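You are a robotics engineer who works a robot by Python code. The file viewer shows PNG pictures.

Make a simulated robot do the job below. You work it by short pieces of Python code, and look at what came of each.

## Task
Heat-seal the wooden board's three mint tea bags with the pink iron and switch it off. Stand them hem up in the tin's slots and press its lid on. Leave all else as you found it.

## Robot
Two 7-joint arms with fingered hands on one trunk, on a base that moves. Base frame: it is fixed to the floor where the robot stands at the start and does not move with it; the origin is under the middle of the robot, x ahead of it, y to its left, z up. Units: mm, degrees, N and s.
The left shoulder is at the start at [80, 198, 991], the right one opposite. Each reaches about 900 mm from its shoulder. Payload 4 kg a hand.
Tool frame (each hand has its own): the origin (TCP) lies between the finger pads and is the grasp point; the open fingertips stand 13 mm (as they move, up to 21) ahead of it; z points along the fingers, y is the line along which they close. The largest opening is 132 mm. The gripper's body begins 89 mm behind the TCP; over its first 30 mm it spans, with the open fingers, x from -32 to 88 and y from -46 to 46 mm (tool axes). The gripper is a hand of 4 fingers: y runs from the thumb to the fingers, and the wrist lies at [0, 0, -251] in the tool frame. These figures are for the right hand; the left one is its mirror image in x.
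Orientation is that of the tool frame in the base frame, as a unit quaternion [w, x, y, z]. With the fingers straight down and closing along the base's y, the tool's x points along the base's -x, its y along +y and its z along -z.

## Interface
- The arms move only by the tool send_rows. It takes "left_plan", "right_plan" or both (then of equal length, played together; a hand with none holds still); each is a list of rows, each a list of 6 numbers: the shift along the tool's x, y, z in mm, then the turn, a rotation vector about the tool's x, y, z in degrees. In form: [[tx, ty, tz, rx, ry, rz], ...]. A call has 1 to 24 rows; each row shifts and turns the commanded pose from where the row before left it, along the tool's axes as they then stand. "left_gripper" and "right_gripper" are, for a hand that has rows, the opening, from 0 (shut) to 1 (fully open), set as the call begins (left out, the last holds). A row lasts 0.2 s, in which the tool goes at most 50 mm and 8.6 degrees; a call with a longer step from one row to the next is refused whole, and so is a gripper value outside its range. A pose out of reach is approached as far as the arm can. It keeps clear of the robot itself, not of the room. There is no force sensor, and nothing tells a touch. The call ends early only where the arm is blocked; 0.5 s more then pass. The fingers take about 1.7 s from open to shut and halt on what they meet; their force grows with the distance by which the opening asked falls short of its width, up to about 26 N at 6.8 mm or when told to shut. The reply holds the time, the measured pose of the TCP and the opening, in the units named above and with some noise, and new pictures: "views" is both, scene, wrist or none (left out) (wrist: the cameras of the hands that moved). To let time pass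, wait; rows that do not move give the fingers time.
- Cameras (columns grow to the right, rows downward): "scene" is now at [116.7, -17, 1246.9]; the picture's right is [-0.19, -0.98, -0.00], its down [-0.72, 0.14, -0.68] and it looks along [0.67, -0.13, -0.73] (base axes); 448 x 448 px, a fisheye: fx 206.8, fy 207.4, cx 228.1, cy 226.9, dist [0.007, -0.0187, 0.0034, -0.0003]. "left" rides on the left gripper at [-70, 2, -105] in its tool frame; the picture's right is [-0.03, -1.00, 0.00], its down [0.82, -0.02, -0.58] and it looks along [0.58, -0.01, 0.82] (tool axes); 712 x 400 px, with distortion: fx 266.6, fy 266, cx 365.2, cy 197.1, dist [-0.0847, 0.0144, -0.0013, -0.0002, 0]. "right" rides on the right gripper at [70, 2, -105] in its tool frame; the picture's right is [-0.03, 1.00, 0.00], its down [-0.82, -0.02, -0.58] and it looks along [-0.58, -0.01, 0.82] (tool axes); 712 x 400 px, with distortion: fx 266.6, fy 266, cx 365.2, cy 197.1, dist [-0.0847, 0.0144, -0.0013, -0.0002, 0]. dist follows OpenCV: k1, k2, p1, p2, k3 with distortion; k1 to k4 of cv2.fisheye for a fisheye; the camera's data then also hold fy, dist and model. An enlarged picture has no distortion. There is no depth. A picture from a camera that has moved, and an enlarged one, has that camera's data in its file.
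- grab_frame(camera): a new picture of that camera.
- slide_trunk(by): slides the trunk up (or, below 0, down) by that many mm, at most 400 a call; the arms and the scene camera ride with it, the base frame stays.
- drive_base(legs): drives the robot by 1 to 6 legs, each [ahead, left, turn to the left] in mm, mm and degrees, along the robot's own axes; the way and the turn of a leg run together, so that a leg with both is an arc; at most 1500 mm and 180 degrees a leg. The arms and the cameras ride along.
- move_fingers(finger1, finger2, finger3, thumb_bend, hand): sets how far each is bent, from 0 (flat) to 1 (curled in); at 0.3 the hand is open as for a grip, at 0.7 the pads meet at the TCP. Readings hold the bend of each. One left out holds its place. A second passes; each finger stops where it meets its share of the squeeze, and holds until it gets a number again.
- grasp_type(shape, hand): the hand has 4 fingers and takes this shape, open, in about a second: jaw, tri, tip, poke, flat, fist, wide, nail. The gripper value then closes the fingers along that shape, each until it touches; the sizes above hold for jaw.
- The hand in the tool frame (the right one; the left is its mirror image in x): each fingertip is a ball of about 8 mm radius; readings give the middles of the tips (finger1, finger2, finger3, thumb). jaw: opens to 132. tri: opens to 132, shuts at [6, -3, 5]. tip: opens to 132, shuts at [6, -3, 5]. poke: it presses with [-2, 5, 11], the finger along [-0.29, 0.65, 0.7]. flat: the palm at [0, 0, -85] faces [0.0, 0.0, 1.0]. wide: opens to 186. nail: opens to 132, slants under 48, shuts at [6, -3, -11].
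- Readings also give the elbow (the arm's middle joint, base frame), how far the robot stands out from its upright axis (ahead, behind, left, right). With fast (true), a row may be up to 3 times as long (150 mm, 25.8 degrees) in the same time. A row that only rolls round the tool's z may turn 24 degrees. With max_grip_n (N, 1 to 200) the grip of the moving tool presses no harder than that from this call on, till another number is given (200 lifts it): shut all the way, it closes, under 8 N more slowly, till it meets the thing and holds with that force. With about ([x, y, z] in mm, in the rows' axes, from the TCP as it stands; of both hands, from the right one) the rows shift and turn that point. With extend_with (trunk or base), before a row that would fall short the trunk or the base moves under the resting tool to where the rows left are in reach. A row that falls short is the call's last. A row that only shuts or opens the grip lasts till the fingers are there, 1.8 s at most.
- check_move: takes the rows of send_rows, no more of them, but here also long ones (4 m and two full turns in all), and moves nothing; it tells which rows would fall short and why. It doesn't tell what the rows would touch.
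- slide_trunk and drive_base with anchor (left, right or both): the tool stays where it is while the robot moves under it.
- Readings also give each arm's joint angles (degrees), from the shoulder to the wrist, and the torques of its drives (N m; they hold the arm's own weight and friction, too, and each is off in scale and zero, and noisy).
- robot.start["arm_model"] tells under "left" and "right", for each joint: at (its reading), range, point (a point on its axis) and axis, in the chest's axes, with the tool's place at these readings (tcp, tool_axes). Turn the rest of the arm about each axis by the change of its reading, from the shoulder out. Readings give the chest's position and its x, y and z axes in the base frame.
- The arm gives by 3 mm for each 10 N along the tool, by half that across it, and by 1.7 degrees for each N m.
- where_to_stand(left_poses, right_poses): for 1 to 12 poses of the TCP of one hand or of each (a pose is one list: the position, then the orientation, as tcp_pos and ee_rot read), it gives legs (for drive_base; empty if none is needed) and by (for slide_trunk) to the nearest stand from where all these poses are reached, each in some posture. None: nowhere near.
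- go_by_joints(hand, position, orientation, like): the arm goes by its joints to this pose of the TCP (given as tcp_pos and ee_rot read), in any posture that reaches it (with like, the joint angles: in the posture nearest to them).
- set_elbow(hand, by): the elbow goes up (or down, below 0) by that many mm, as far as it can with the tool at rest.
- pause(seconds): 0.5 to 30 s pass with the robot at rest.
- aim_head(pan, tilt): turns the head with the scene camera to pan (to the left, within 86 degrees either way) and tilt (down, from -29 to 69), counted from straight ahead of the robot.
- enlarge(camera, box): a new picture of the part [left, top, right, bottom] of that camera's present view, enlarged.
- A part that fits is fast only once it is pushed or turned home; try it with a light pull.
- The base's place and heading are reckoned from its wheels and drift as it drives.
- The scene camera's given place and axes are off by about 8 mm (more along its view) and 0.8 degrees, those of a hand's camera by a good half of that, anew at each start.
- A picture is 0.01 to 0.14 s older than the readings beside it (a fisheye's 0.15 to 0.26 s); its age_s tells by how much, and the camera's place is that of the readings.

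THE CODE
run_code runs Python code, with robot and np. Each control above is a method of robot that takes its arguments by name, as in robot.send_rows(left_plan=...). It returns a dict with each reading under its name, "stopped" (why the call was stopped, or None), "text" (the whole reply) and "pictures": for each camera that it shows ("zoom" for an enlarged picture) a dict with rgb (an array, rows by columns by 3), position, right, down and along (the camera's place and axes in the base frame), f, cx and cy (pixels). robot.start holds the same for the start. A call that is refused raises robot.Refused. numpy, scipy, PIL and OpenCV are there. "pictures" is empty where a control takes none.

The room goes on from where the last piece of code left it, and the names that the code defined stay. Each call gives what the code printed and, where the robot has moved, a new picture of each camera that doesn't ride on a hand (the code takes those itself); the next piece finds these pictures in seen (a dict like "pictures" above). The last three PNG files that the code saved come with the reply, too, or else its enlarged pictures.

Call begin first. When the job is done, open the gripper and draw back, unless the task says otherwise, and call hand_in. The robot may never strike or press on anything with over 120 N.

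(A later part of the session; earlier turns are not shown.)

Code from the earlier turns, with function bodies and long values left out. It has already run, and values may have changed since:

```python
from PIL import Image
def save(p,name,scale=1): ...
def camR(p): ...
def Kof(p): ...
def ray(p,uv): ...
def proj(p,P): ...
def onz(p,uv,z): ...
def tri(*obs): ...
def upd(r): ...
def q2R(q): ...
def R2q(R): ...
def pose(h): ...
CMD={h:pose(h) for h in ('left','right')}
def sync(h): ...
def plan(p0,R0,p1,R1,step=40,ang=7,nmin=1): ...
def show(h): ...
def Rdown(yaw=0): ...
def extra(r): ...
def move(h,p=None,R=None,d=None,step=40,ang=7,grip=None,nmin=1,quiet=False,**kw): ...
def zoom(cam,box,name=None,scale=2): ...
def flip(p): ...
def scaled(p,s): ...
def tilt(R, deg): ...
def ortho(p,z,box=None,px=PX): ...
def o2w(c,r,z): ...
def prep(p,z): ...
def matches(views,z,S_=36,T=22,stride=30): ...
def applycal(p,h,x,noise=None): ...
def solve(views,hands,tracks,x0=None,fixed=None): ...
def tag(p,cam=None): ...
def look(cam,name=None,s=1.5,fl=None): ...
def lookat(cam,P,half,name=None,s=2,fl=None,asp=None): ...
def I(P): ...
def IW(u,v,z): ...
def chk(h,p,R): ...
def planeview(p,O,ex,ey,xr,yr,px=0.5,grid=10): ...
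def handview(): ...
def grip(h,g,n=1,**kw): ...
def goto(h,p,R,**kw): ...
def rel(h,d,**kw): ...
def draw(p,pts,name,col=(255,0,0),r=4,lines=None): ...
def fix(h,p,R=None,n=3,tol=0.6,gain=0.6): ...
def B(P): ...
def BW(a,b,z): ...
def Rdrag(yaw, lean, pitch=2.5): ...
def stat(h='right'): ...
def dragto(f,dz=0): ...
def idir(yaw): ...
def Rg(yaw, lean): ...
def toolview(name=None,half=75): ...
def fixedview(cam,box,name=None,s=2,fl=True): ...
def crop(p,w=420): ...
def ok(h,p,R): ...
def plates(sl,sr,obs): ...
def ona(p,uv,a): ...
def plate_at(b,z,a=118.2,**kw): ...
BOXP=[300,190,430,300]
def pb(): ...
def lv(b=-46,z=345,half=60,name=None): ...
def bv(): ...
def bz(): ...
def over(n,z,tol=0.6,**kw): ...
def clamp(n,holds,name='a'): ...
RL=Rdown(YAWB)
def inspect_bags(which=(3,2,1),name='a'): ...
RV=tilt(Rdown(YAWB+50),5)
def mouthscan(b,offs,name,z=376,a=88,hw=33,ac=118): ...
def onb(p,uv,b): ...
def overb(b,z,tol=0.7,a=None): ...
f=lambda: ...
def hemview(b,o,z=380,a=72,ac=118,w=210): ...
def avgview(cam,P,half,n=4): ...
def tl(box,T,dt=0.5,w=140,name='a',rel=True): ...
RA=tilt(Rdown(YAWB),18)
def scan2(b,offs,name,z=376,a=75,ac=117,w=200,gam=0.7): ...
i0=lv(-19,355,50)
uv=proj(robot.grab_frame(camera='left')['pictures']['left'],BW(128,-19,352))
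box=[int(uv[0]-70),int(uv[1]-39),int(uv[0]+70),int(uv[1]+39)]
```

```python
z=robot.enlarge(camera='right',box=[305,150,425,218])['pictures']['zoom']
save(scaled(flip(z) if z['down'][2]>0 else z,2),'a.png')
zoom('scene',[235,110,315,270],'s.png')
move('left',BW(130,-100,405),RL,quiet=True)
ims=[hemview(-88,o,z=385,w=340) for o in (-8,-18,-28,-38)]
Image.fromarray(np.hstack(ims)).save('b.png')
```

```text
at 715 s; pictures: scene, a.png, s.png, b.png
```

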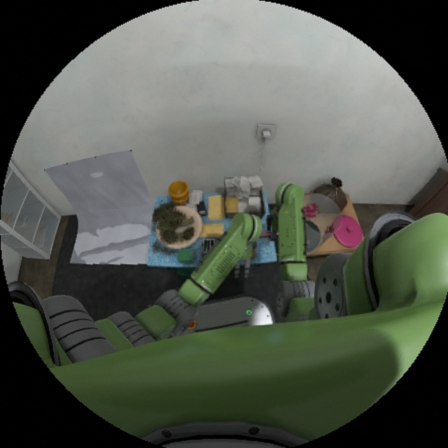

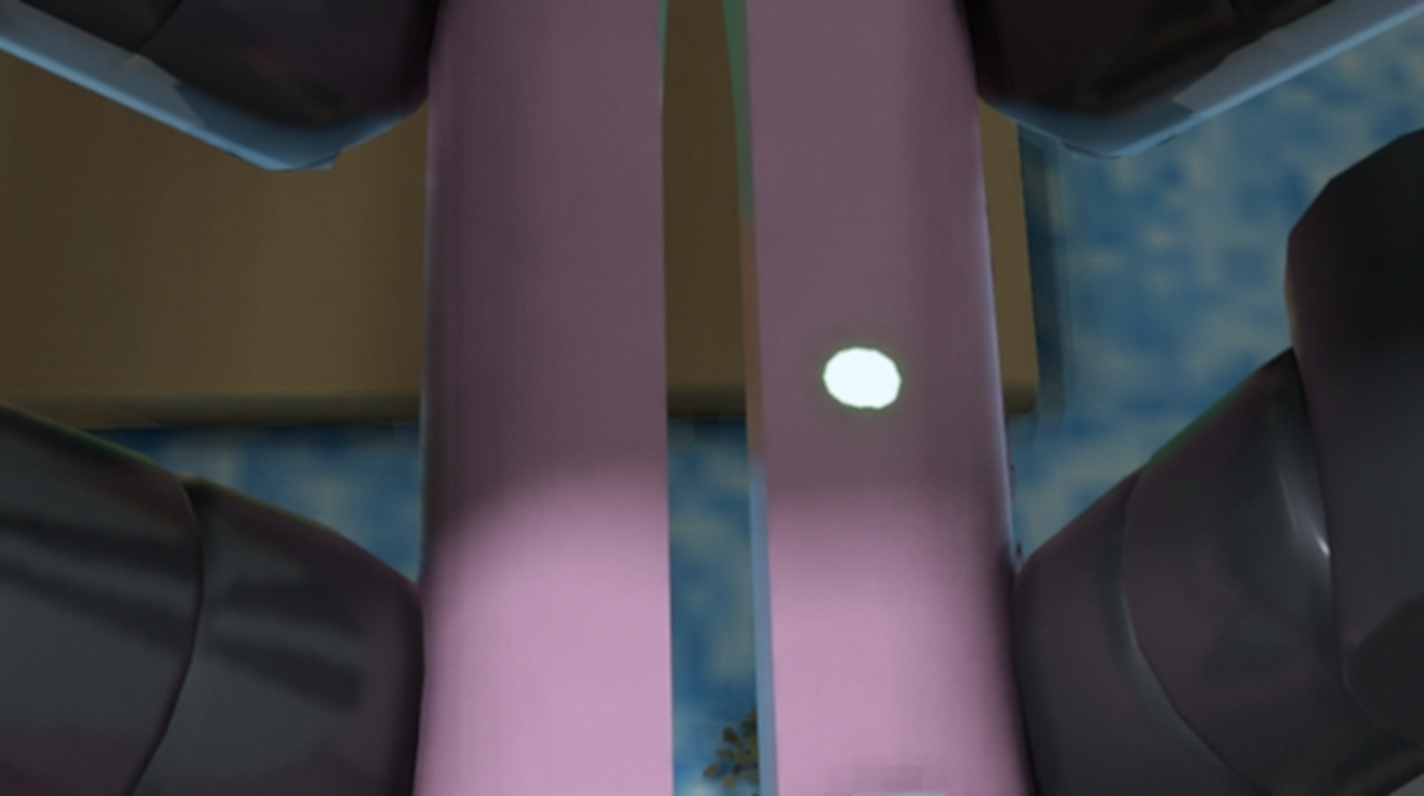

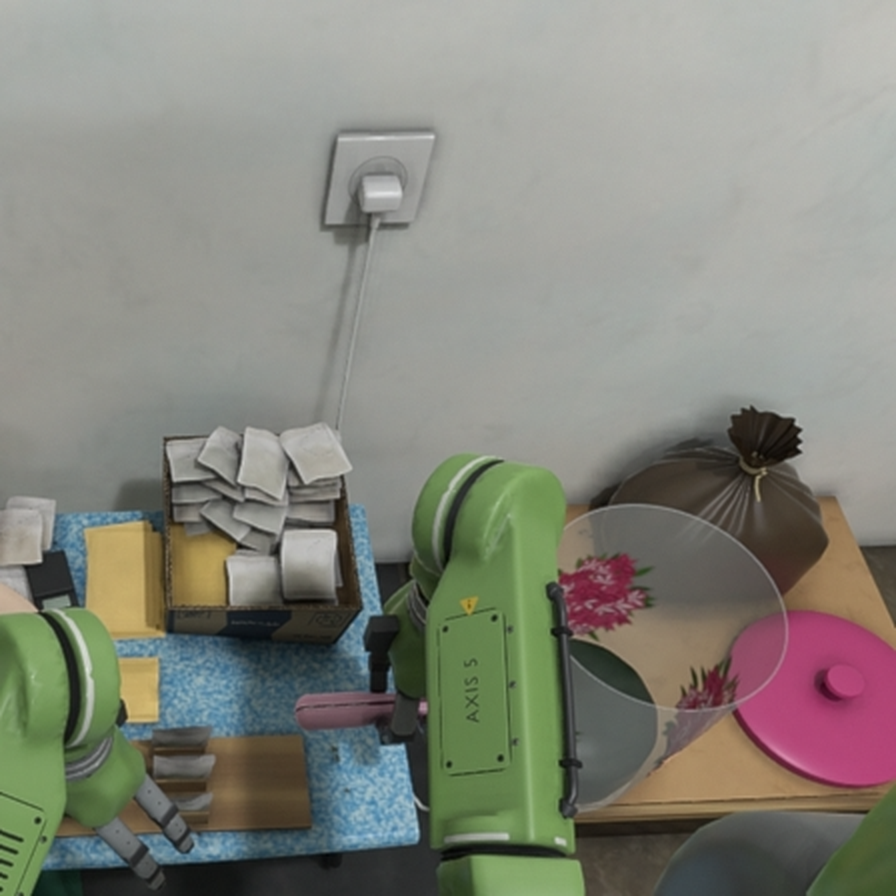

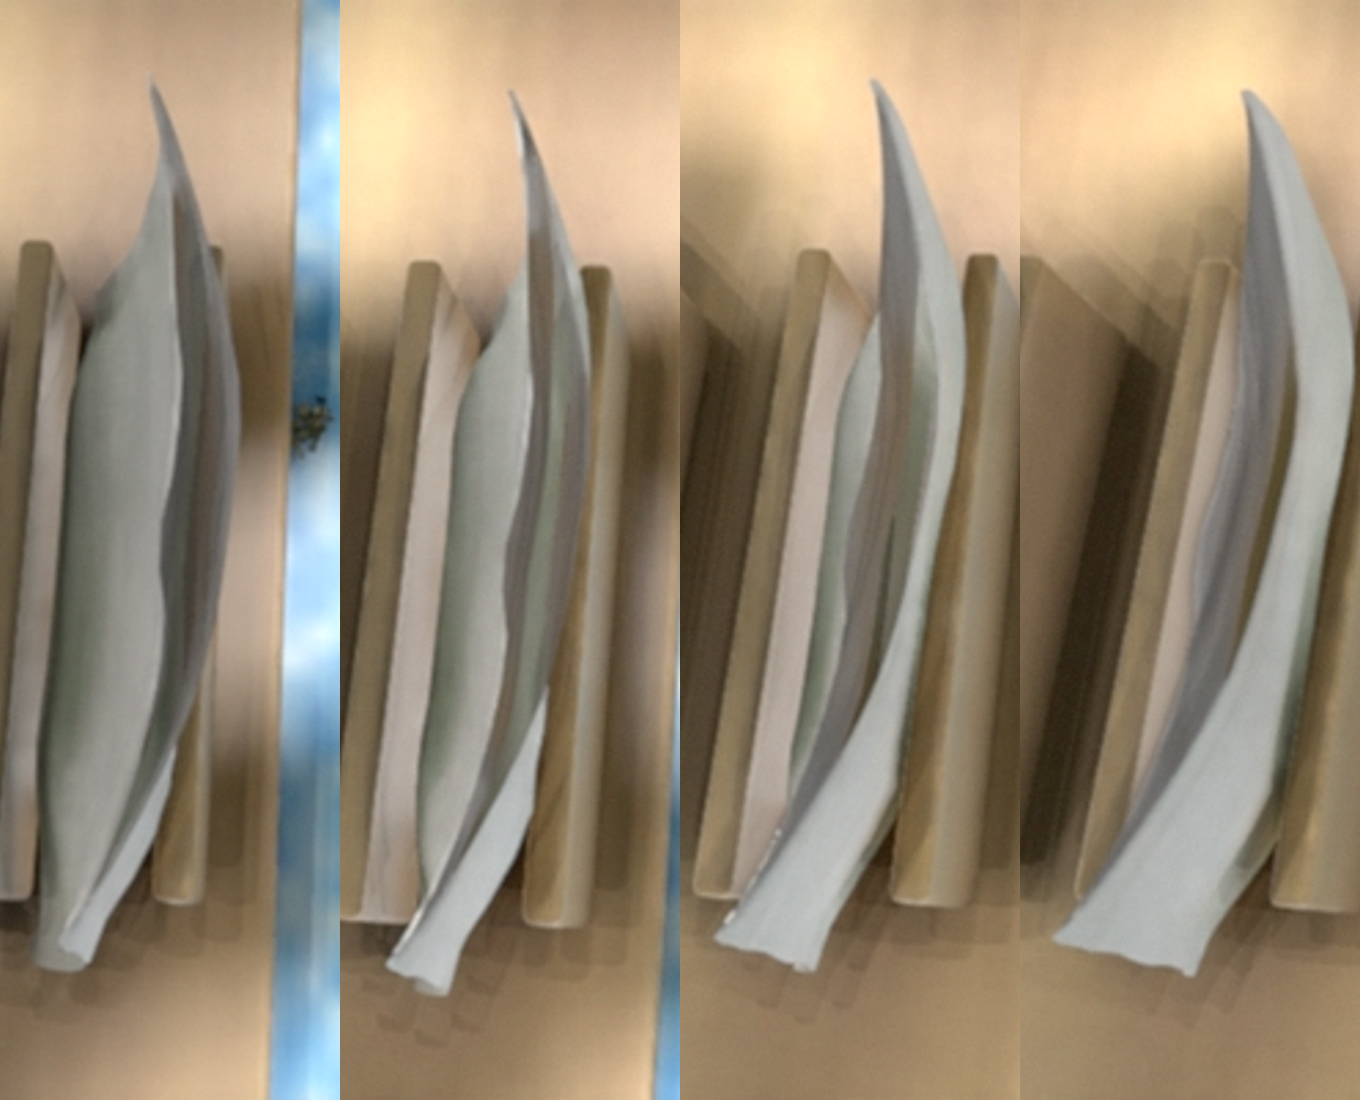

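```python
move('left',BW(150,-110,420),RL,quiet=True)
move('left',BW(200,-88,435),RA,quiet=True)
r=grip('left',60/132,n=2);r=grip('left',36/132,n=3)
overb(-88,415,tol=1.0,a=59.5)
move('left',BW(165,-87,435),RA,quiet=True)
move('left',BW(145,-87,410),RA,step=10,quiet=True)
print(B(pose('left')[0]),B(pose('right')[0]))
zoom('scene',[190,185,280,275],'s.png')
look('left','l')
```

```text
open 59.7 bend [0.52, 0.52, 0.52, 0.52] [[-18.4, 36.7, 5.6], [18.1, 37.8, 5.1], [17.8, -37.6, 5.4], [-18.3, -37.8, 5.3]] []
open 34.3 bend [0.59, 0.59, 0.59, 0.6] [[-17.9, 25.7, 5.2], [17.7, 25.1, 5.0], [18.8, -24.6, 5.1], [-18.3, -26.6, 6.5]] []
right at [ 598.7 -150.4  415.3] off [ 0.1 -0.7  0.3] rot [0.  0.2 0.1]
B [ 58.8 -87.8 415.3] want [ 59.5 -88.  415. ]
[145.6 -88.  409.4] [ 58.9 -87.7 415.4]
at 725 s; pictures: scene, s.png, l.png
```

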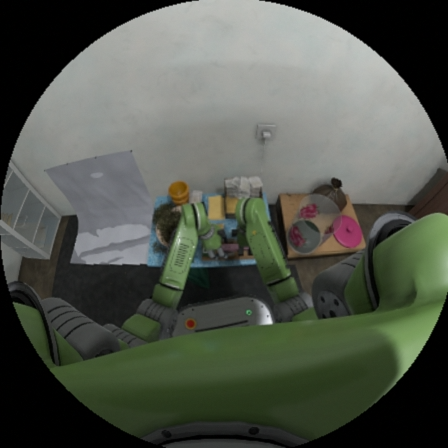

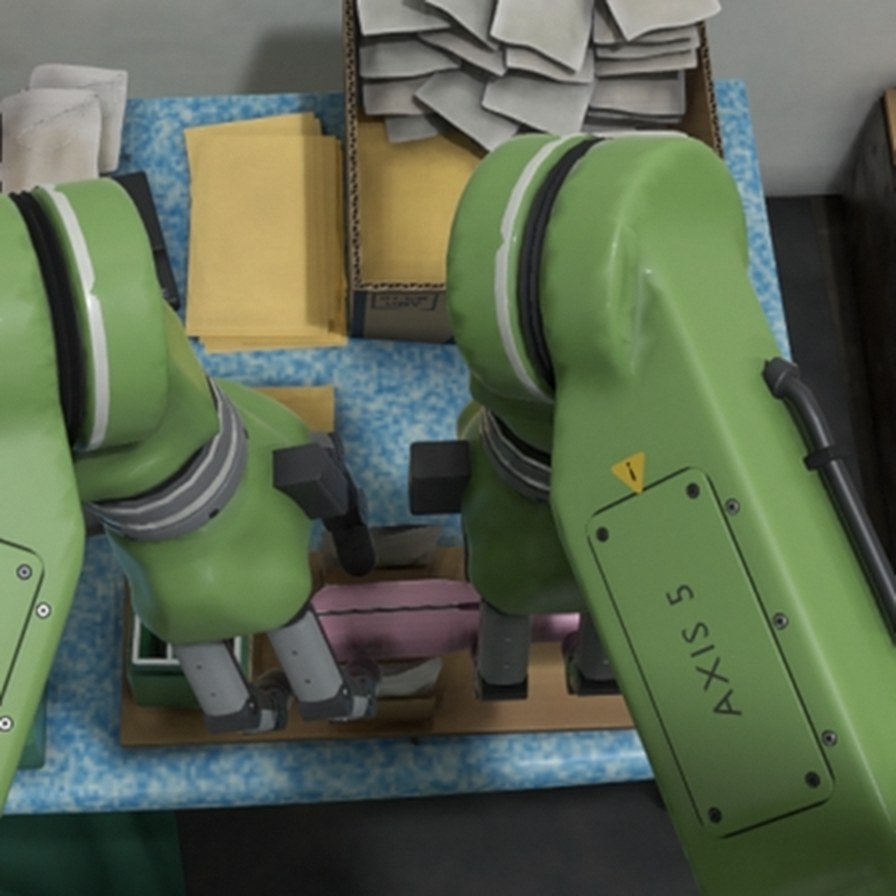

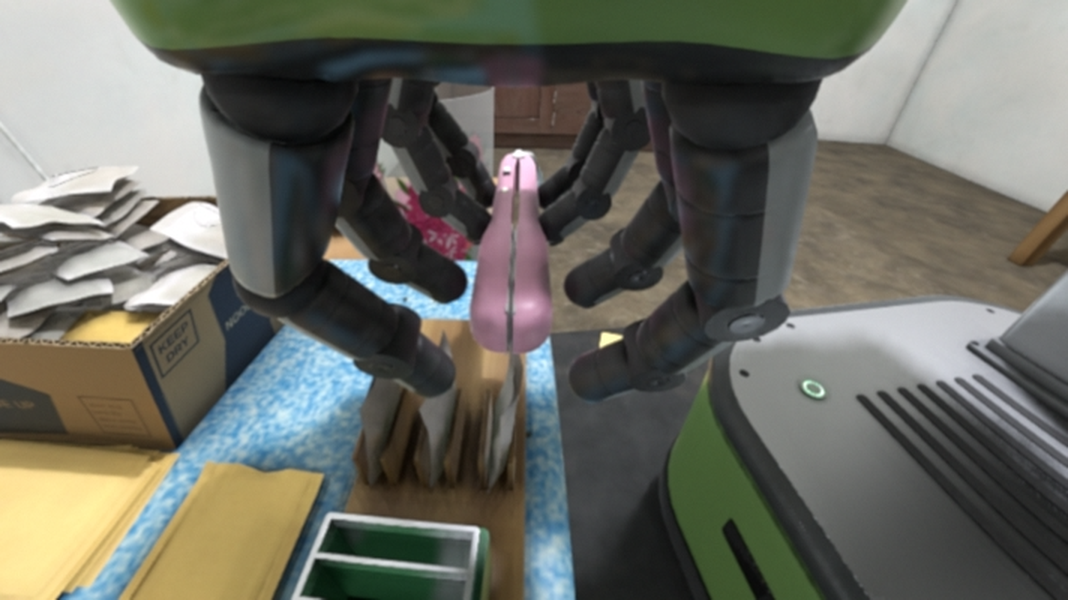

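```python
r=grip('right',0.0,max_grip_n=200)
move('left',BW(136,-86.3,413),RA,step=5,quiet=True)
move('left',BW(129,-86.3,413),RA,step=3,quiet=True)
print(B(pose('left')[0]),B(pose('right')[0]))
zoom('scene',[200,200,270,270],'s.png')
save(lv(-88,408,45),'a.png')
save(fixedview('right',BOXP),'b.png')
```

```text
open 22.4 bend [0.65, 0.65, 0.66, 0.64] [[18.2, 16.9, 3.5], [-17.6, 17.3, 4.6], [-19.1, -16.0, 2.9], [18.0, -16.6, 4.2]] []
[131.6 -87.1 412.5] [ 58.9 -87.7 415.4]
at 728 s; pictures: scene, s.png, a.png, b.png
```

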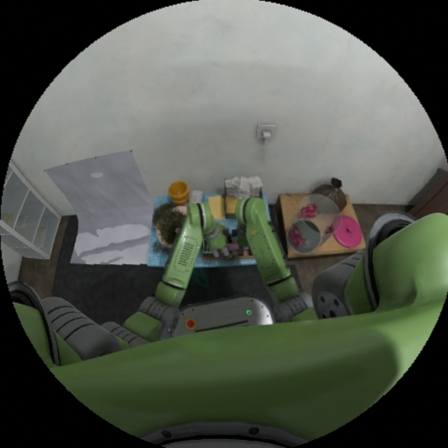

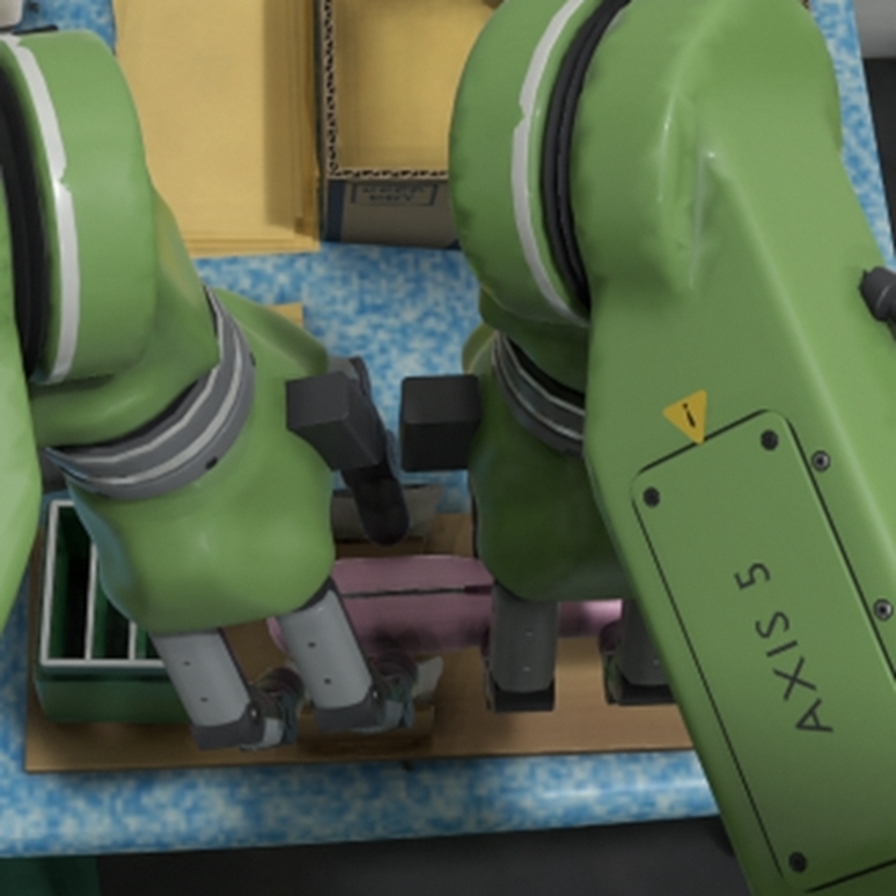

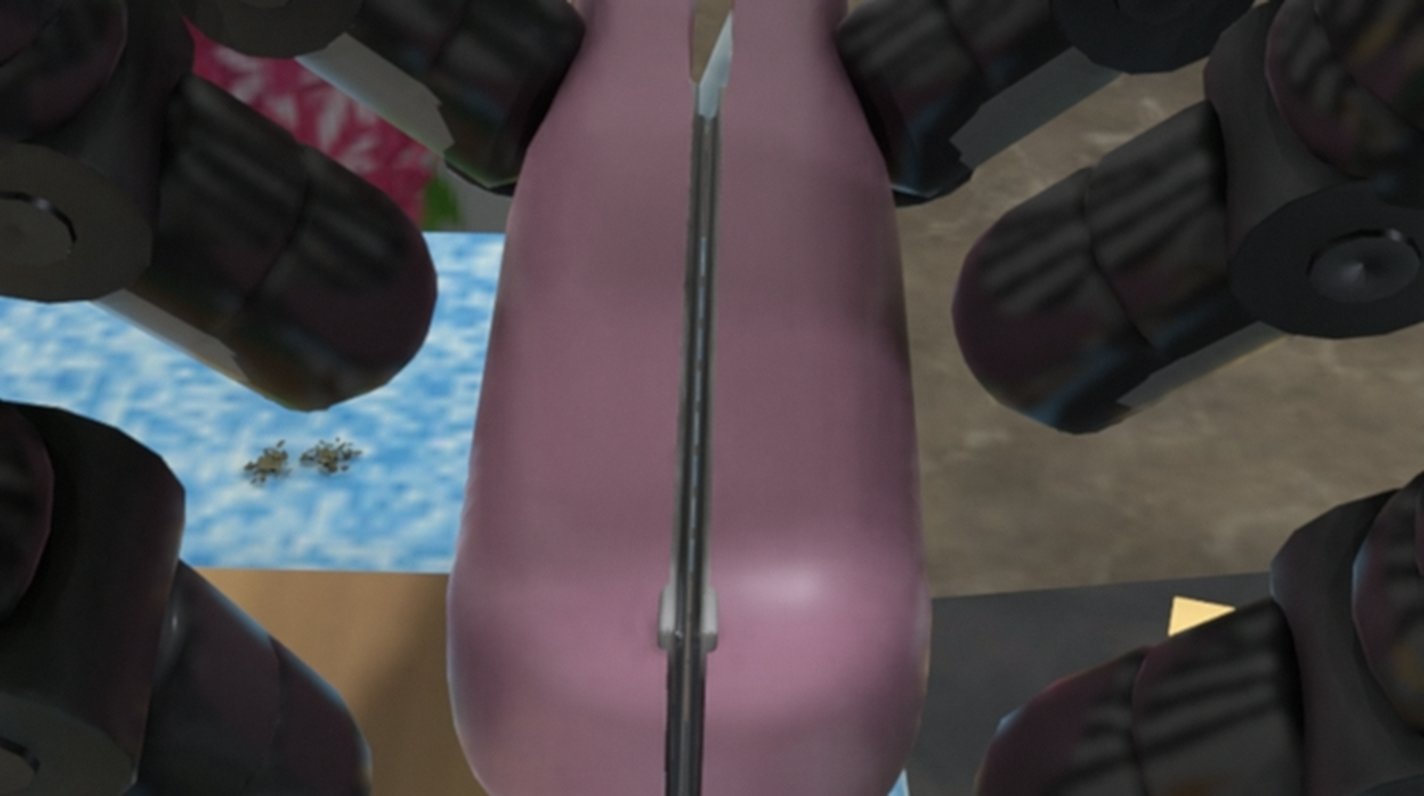

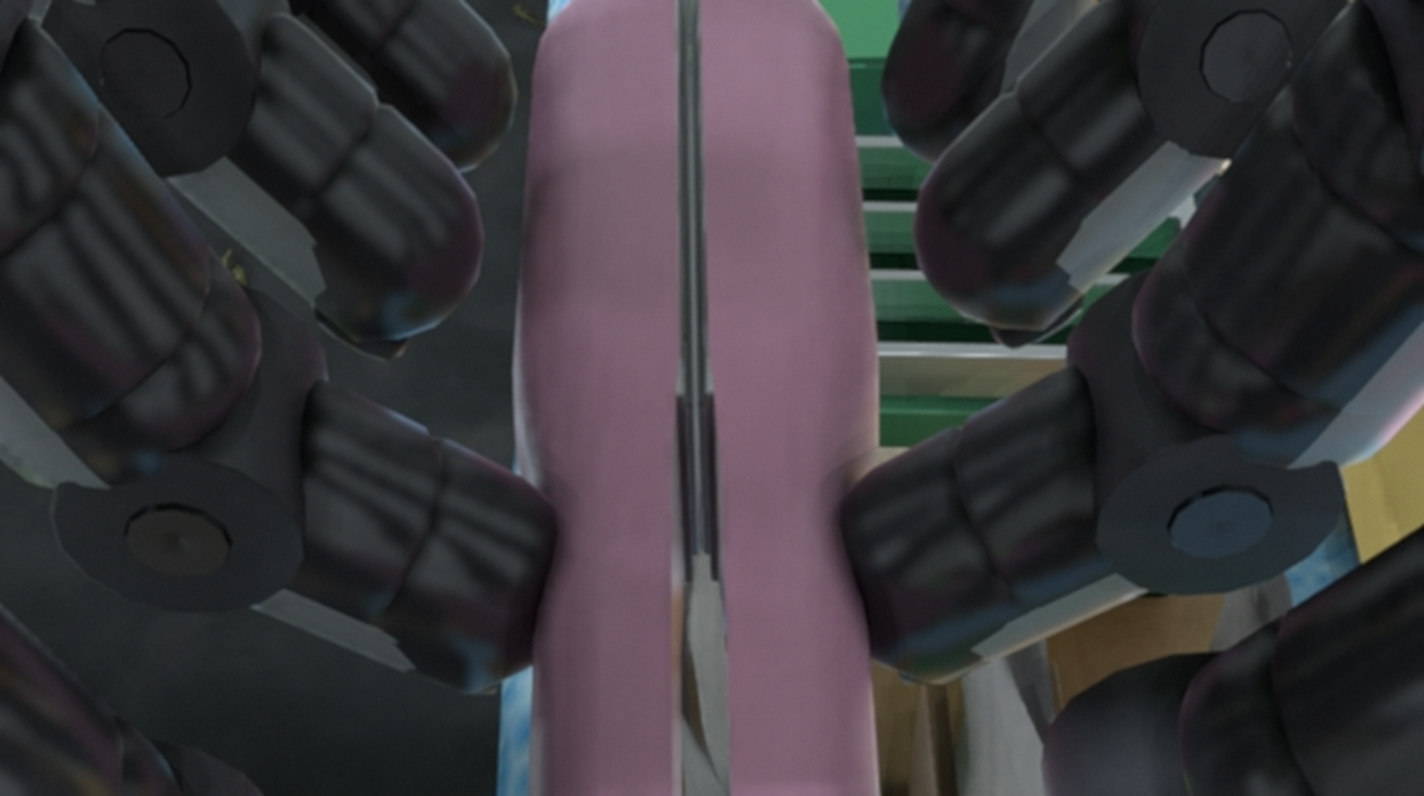

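```python
move('left',BW(126.8,-86.5,414.5),RA,step=3,quiet=True)
print(B(pose('left')[0]),B(pose('right')[0]))
r=grip('left',0.0,max_grip_n=200)
print(B(pose('left')[0]),B(pose('right')[0]),r['right_fingertips'])
zoom('scene',[200,200,270,270],'s.png')
save(lv(-88,402,55),'a.png')
save(fixedview('right',BOXP),'b.png')
r=grip('left',36/132,n=2)
```

```text
[128.4 -87.7 412.7] [ 58.8 -87.7 415.3]
open 24.1 bend [0.63, 0.65, 0.66, 0.63] [[-17.5, 19.7, 5.1], [17.9, 17.2, 3.9], [18.3, -17.3, 2.7], [-19.2, -18.6, 5.4]] []
[128.2 -87.9 414. ] [ 58.7 -88.6 414.2] [[18.2, 16.9, 3.5], [-17.6, 17.3, 4.6], [-19.1, -16.0, 2.9], [18.0, -16.6, 4.2]]
open 35.8 bend [0.59, 0.59, 0.59, 0.59] [[-17.8, 25.8, 5.1], [18.0, 27.2, 4.5], [18.2, -26.4, 6.2], [-17.7, -26.2, 4.3]] []
at 732 s; pictures: scene, s.png, a.png, b.png
```

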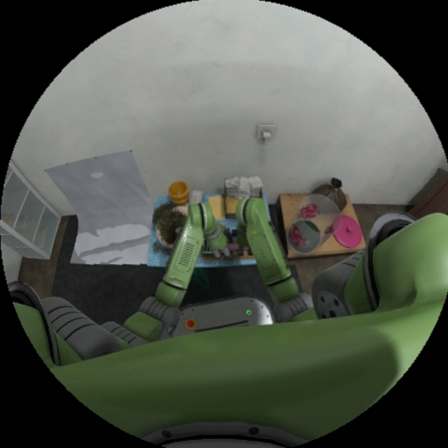

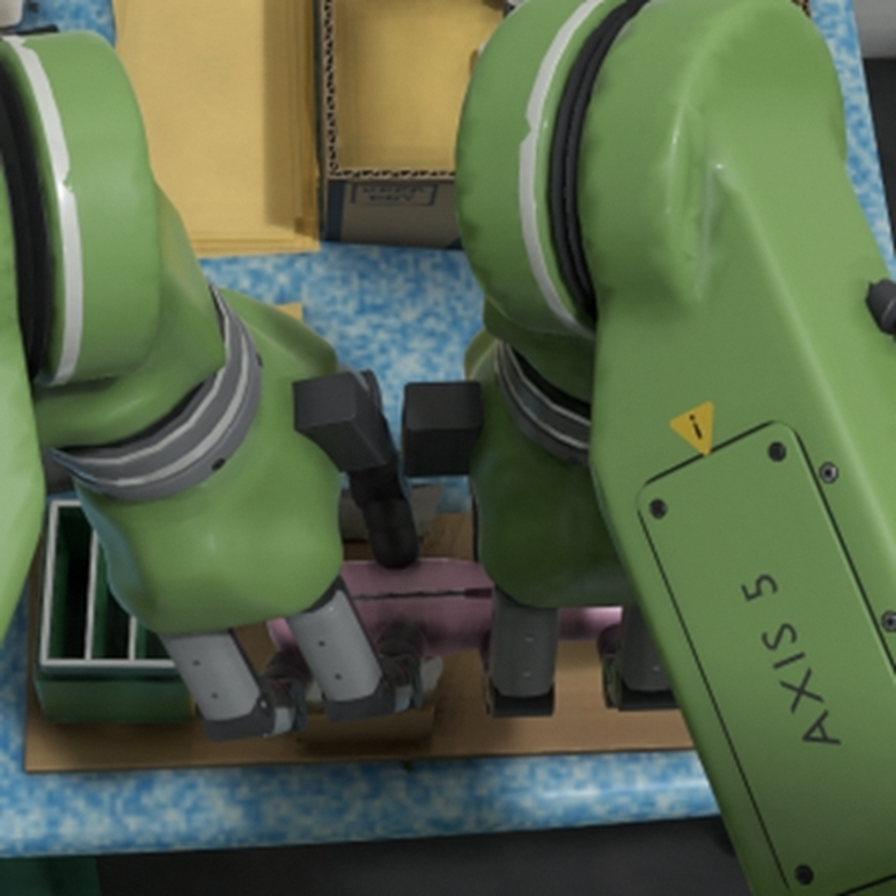

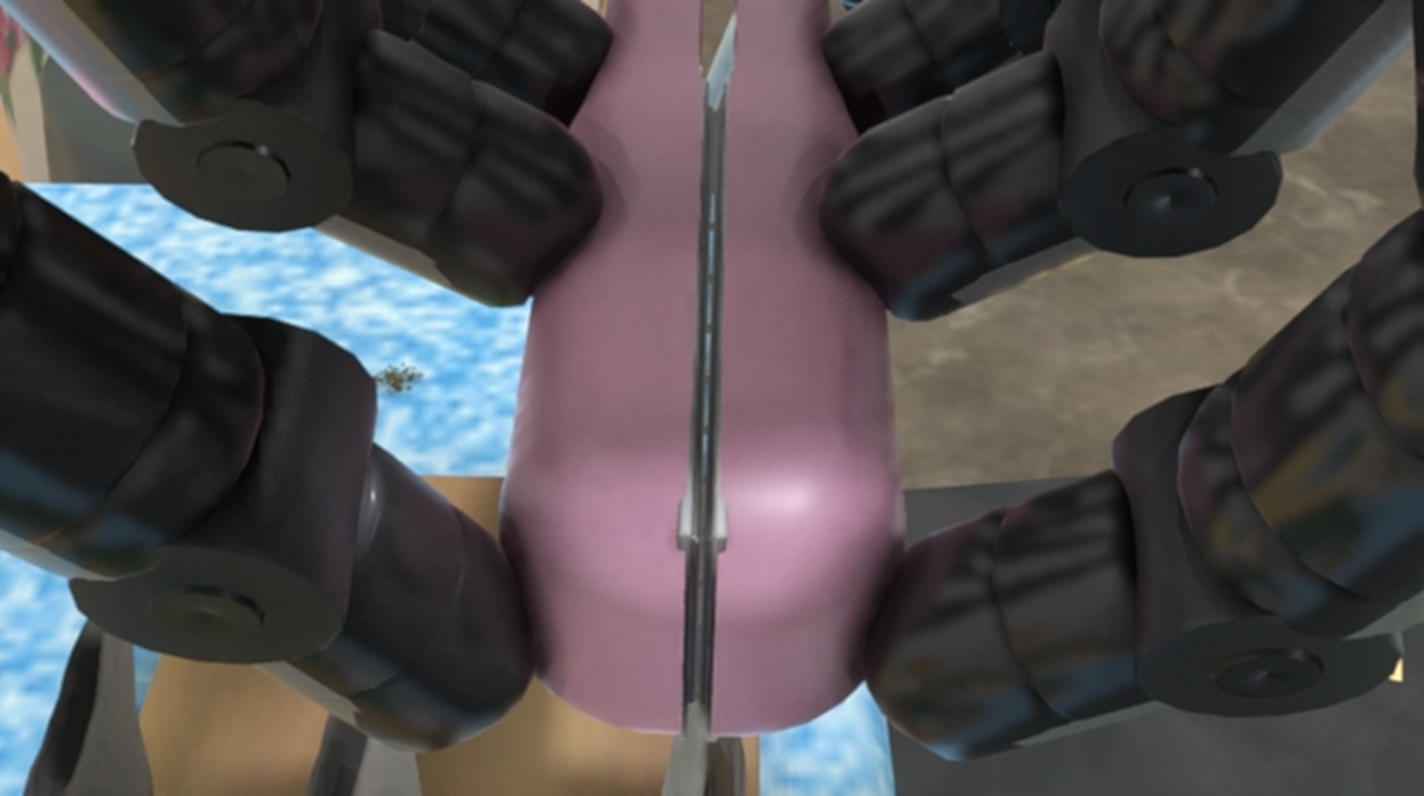

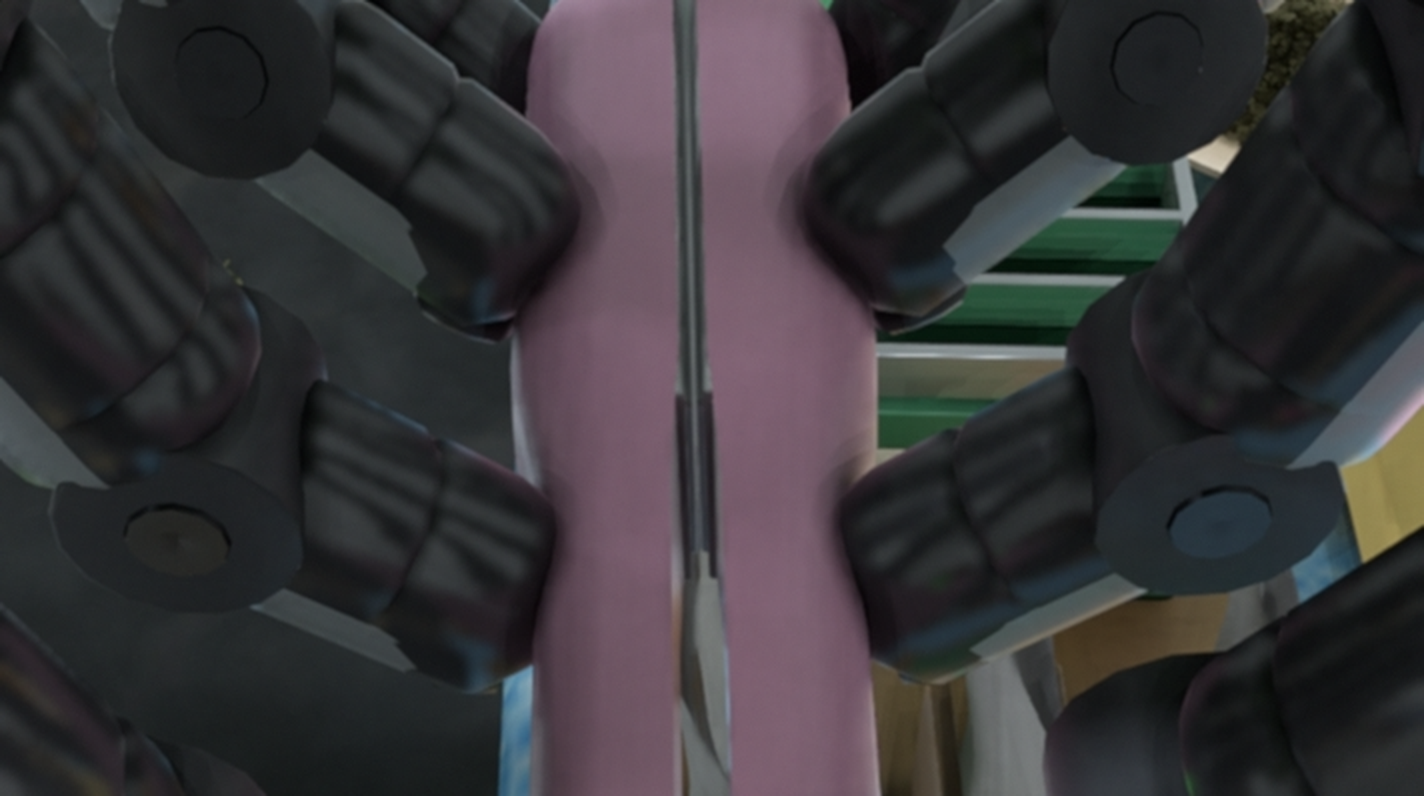

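```python
move('left',BW(145,-86.5,425),RA,step=8,quiet=True)
move('left',BW(175,-86.5,420),RA,quiet=True)
r=grip('right',0.0,max_grip_n=3);upd(robot.pause(seconds=1.5))
overb(-87.5,380,tol=0.8,a=60.5)
move('left',BW(170,-86,402),RA,quiet=True)
save(lv(-87,355,45),'a.png')
save(fixedview('right',BOXP),'b.png')
```

```text
open 22.6 bend [0.65, 0.65, 0.64, 0.63] [[18.4, 16.2, 4.3], [-17.6, 17.3, 4.6], [-17.8, -17.7, 4.9], [18.3, -17.4, 4.9]] []
right at [ 600.3 -149.6  380.2] off [ 1.  -0.8  0.2] rot [-0.2  0.1 -0. ]
B [ 59.9 -86.4 380.2] want [ 60.5 -87.5 380. ]
at 739 s; pictures: scene, a.png, b.png
```

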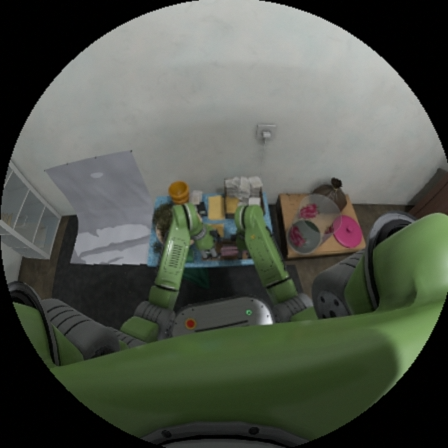

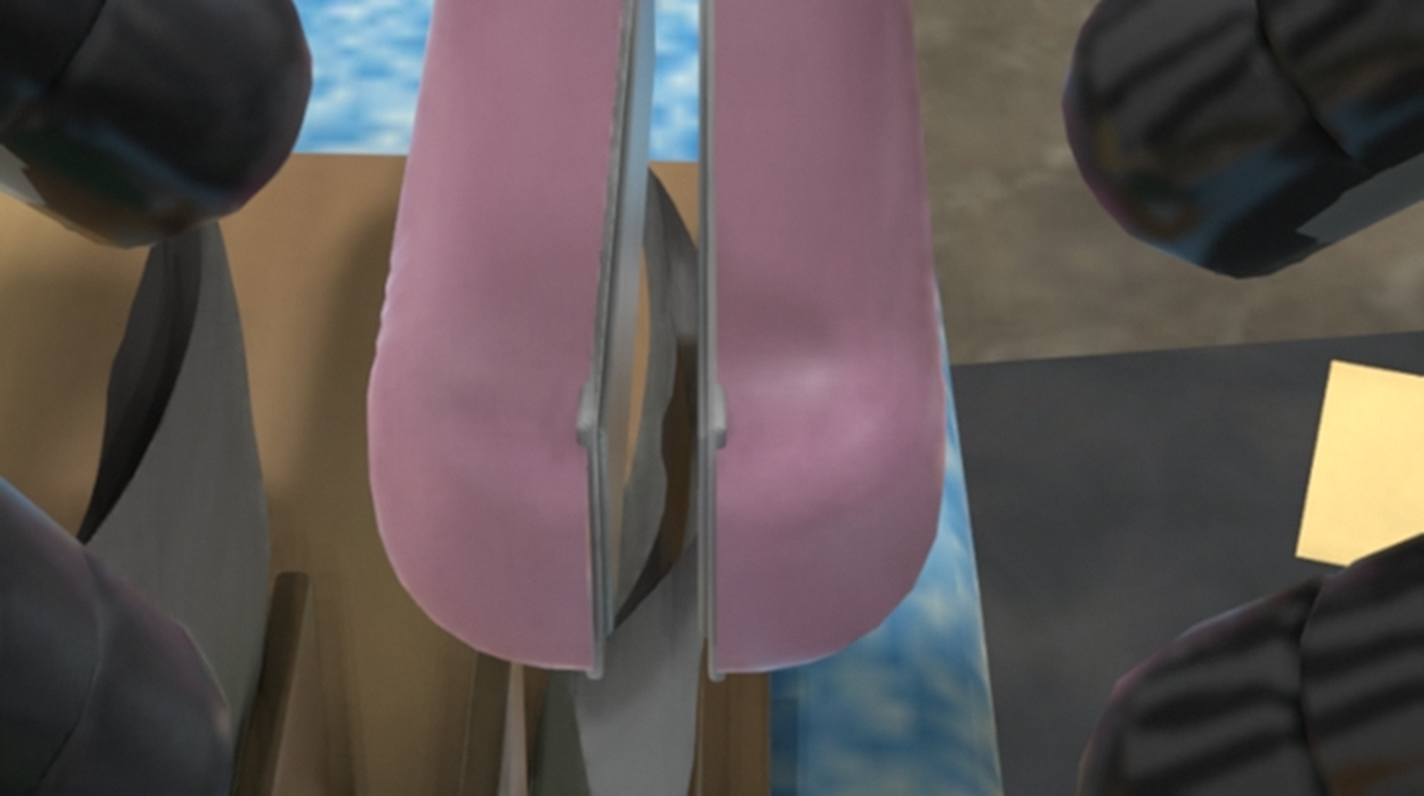

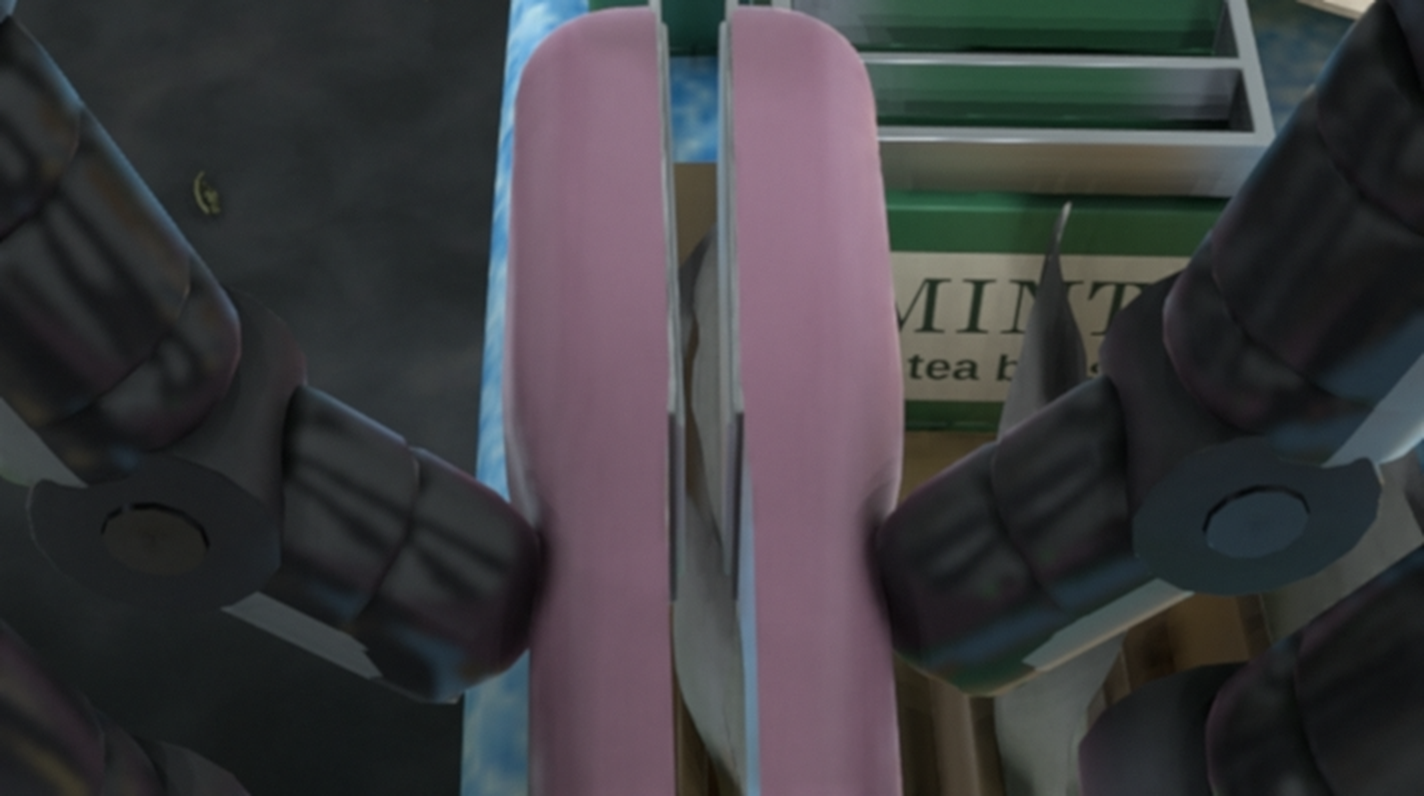

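```python
r=grip('right',0.0,max_grip_n=7)
r=grip('right',0.0,max_grip_n=3);r=upd(robot.pause(seconds=2.5));print(r['right_fingertips'])
save(lv(-87,355,45),'a.png')
save(fixedview('right',BOXP),'b.png')
```

```text
open 22.3 bend [0.64, 0.65, 0.64, 0.63] [[17.9, 17.3, 5.0], [-17.5, 17.9, 4.1], [-18.2, -17.8, 3.5], [18.0, -18.0, 4.6]] []
open 23.1 bend [0.64, 0.64, 0.64, 0.63] [[17.8, 18.4, 5.4], [-18.1, 18.2, 4.8], [-18.0, -18.3, 5.1], [18.0, -18.0, 4.6]] []
[[18.6, 19.5, 4.3], [-17.3, 18.3, 5.7], [-18.5, -19.3, 5.2], [17.6, -19.7, 5.1]]
at 742 s; pictures: scene, a.png, b.png
```

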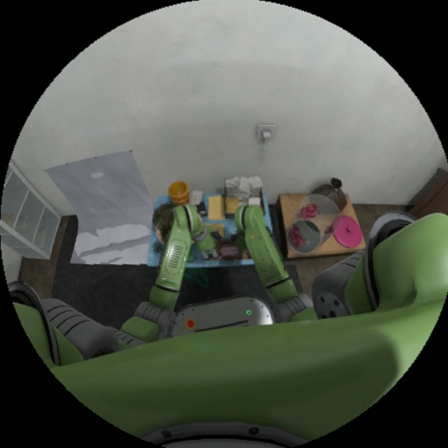

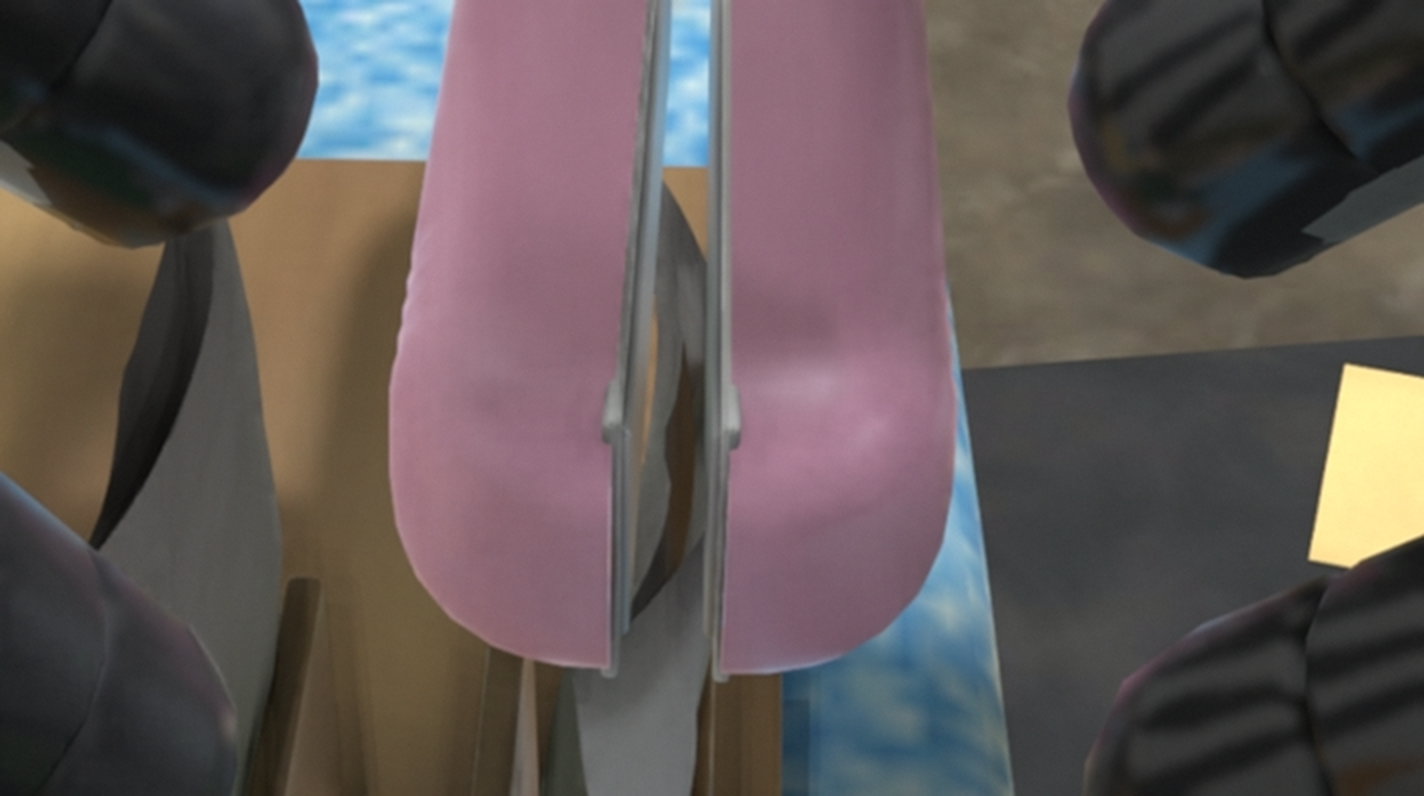

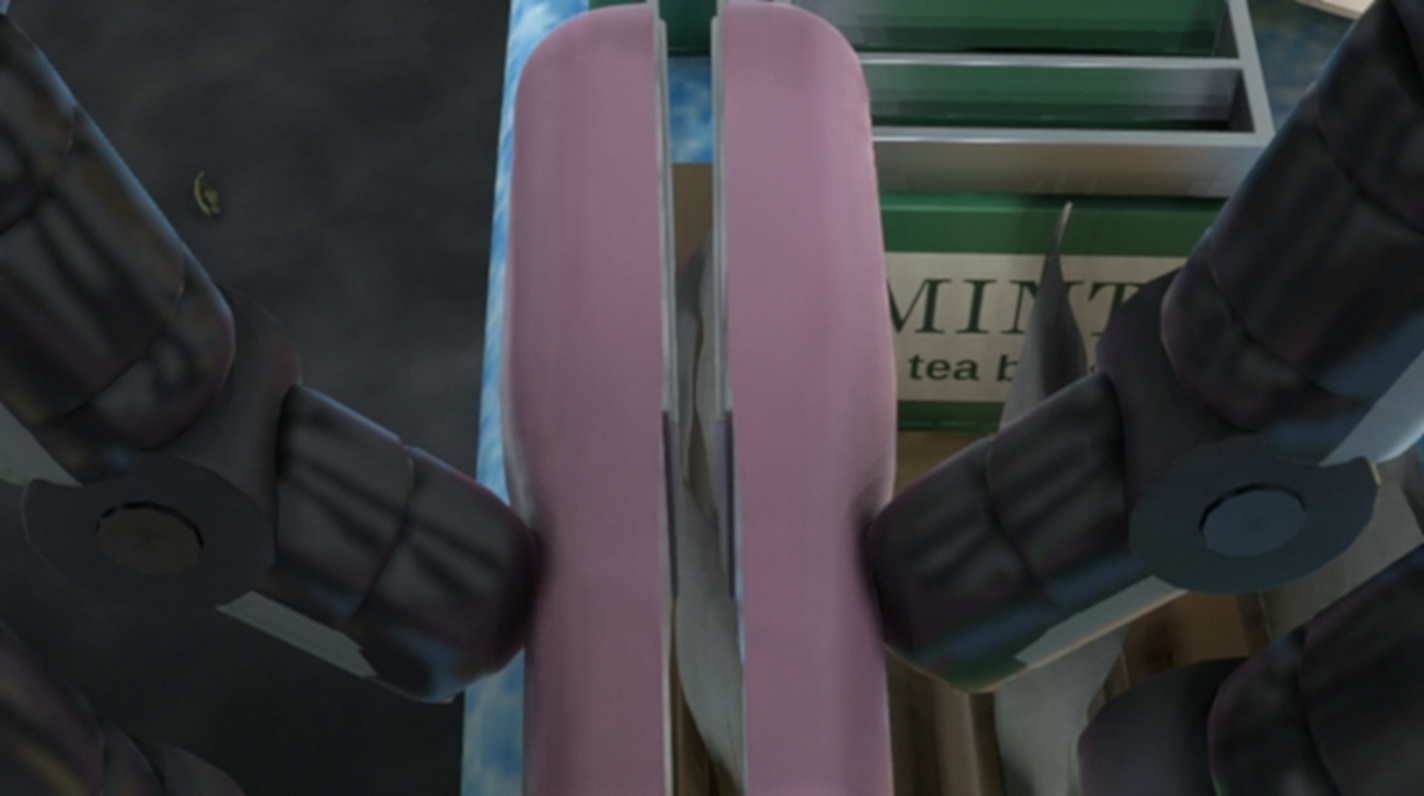

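```python
r=grip('right',0.0,max_grip_n=2.5);r=upd(robot.pause(seconds=2.0));print(r['right_fingertips'],r['right_opening'])
save(lv(-87,355,45),'a.png')
save(fixedview('right',BOXP),'b.png')
```

```text
open 24.2 bend [0.64, 0.63, 0.63, 0.63] [[18.6, 19.5, 4.3], [-17.3, 18.3, 5.7], [-18.5, -19.3, 5.2], [17.6, -19.7, 5.1]] []
[[18.6, 19.5, 4.3], [-18.2, 19.8, 5.5], [-17.9, -21.2, 5.8], [18.8, -19.5, 4.7]] 26.1
at 745 s; pictures: scene, a.png, b.png
```

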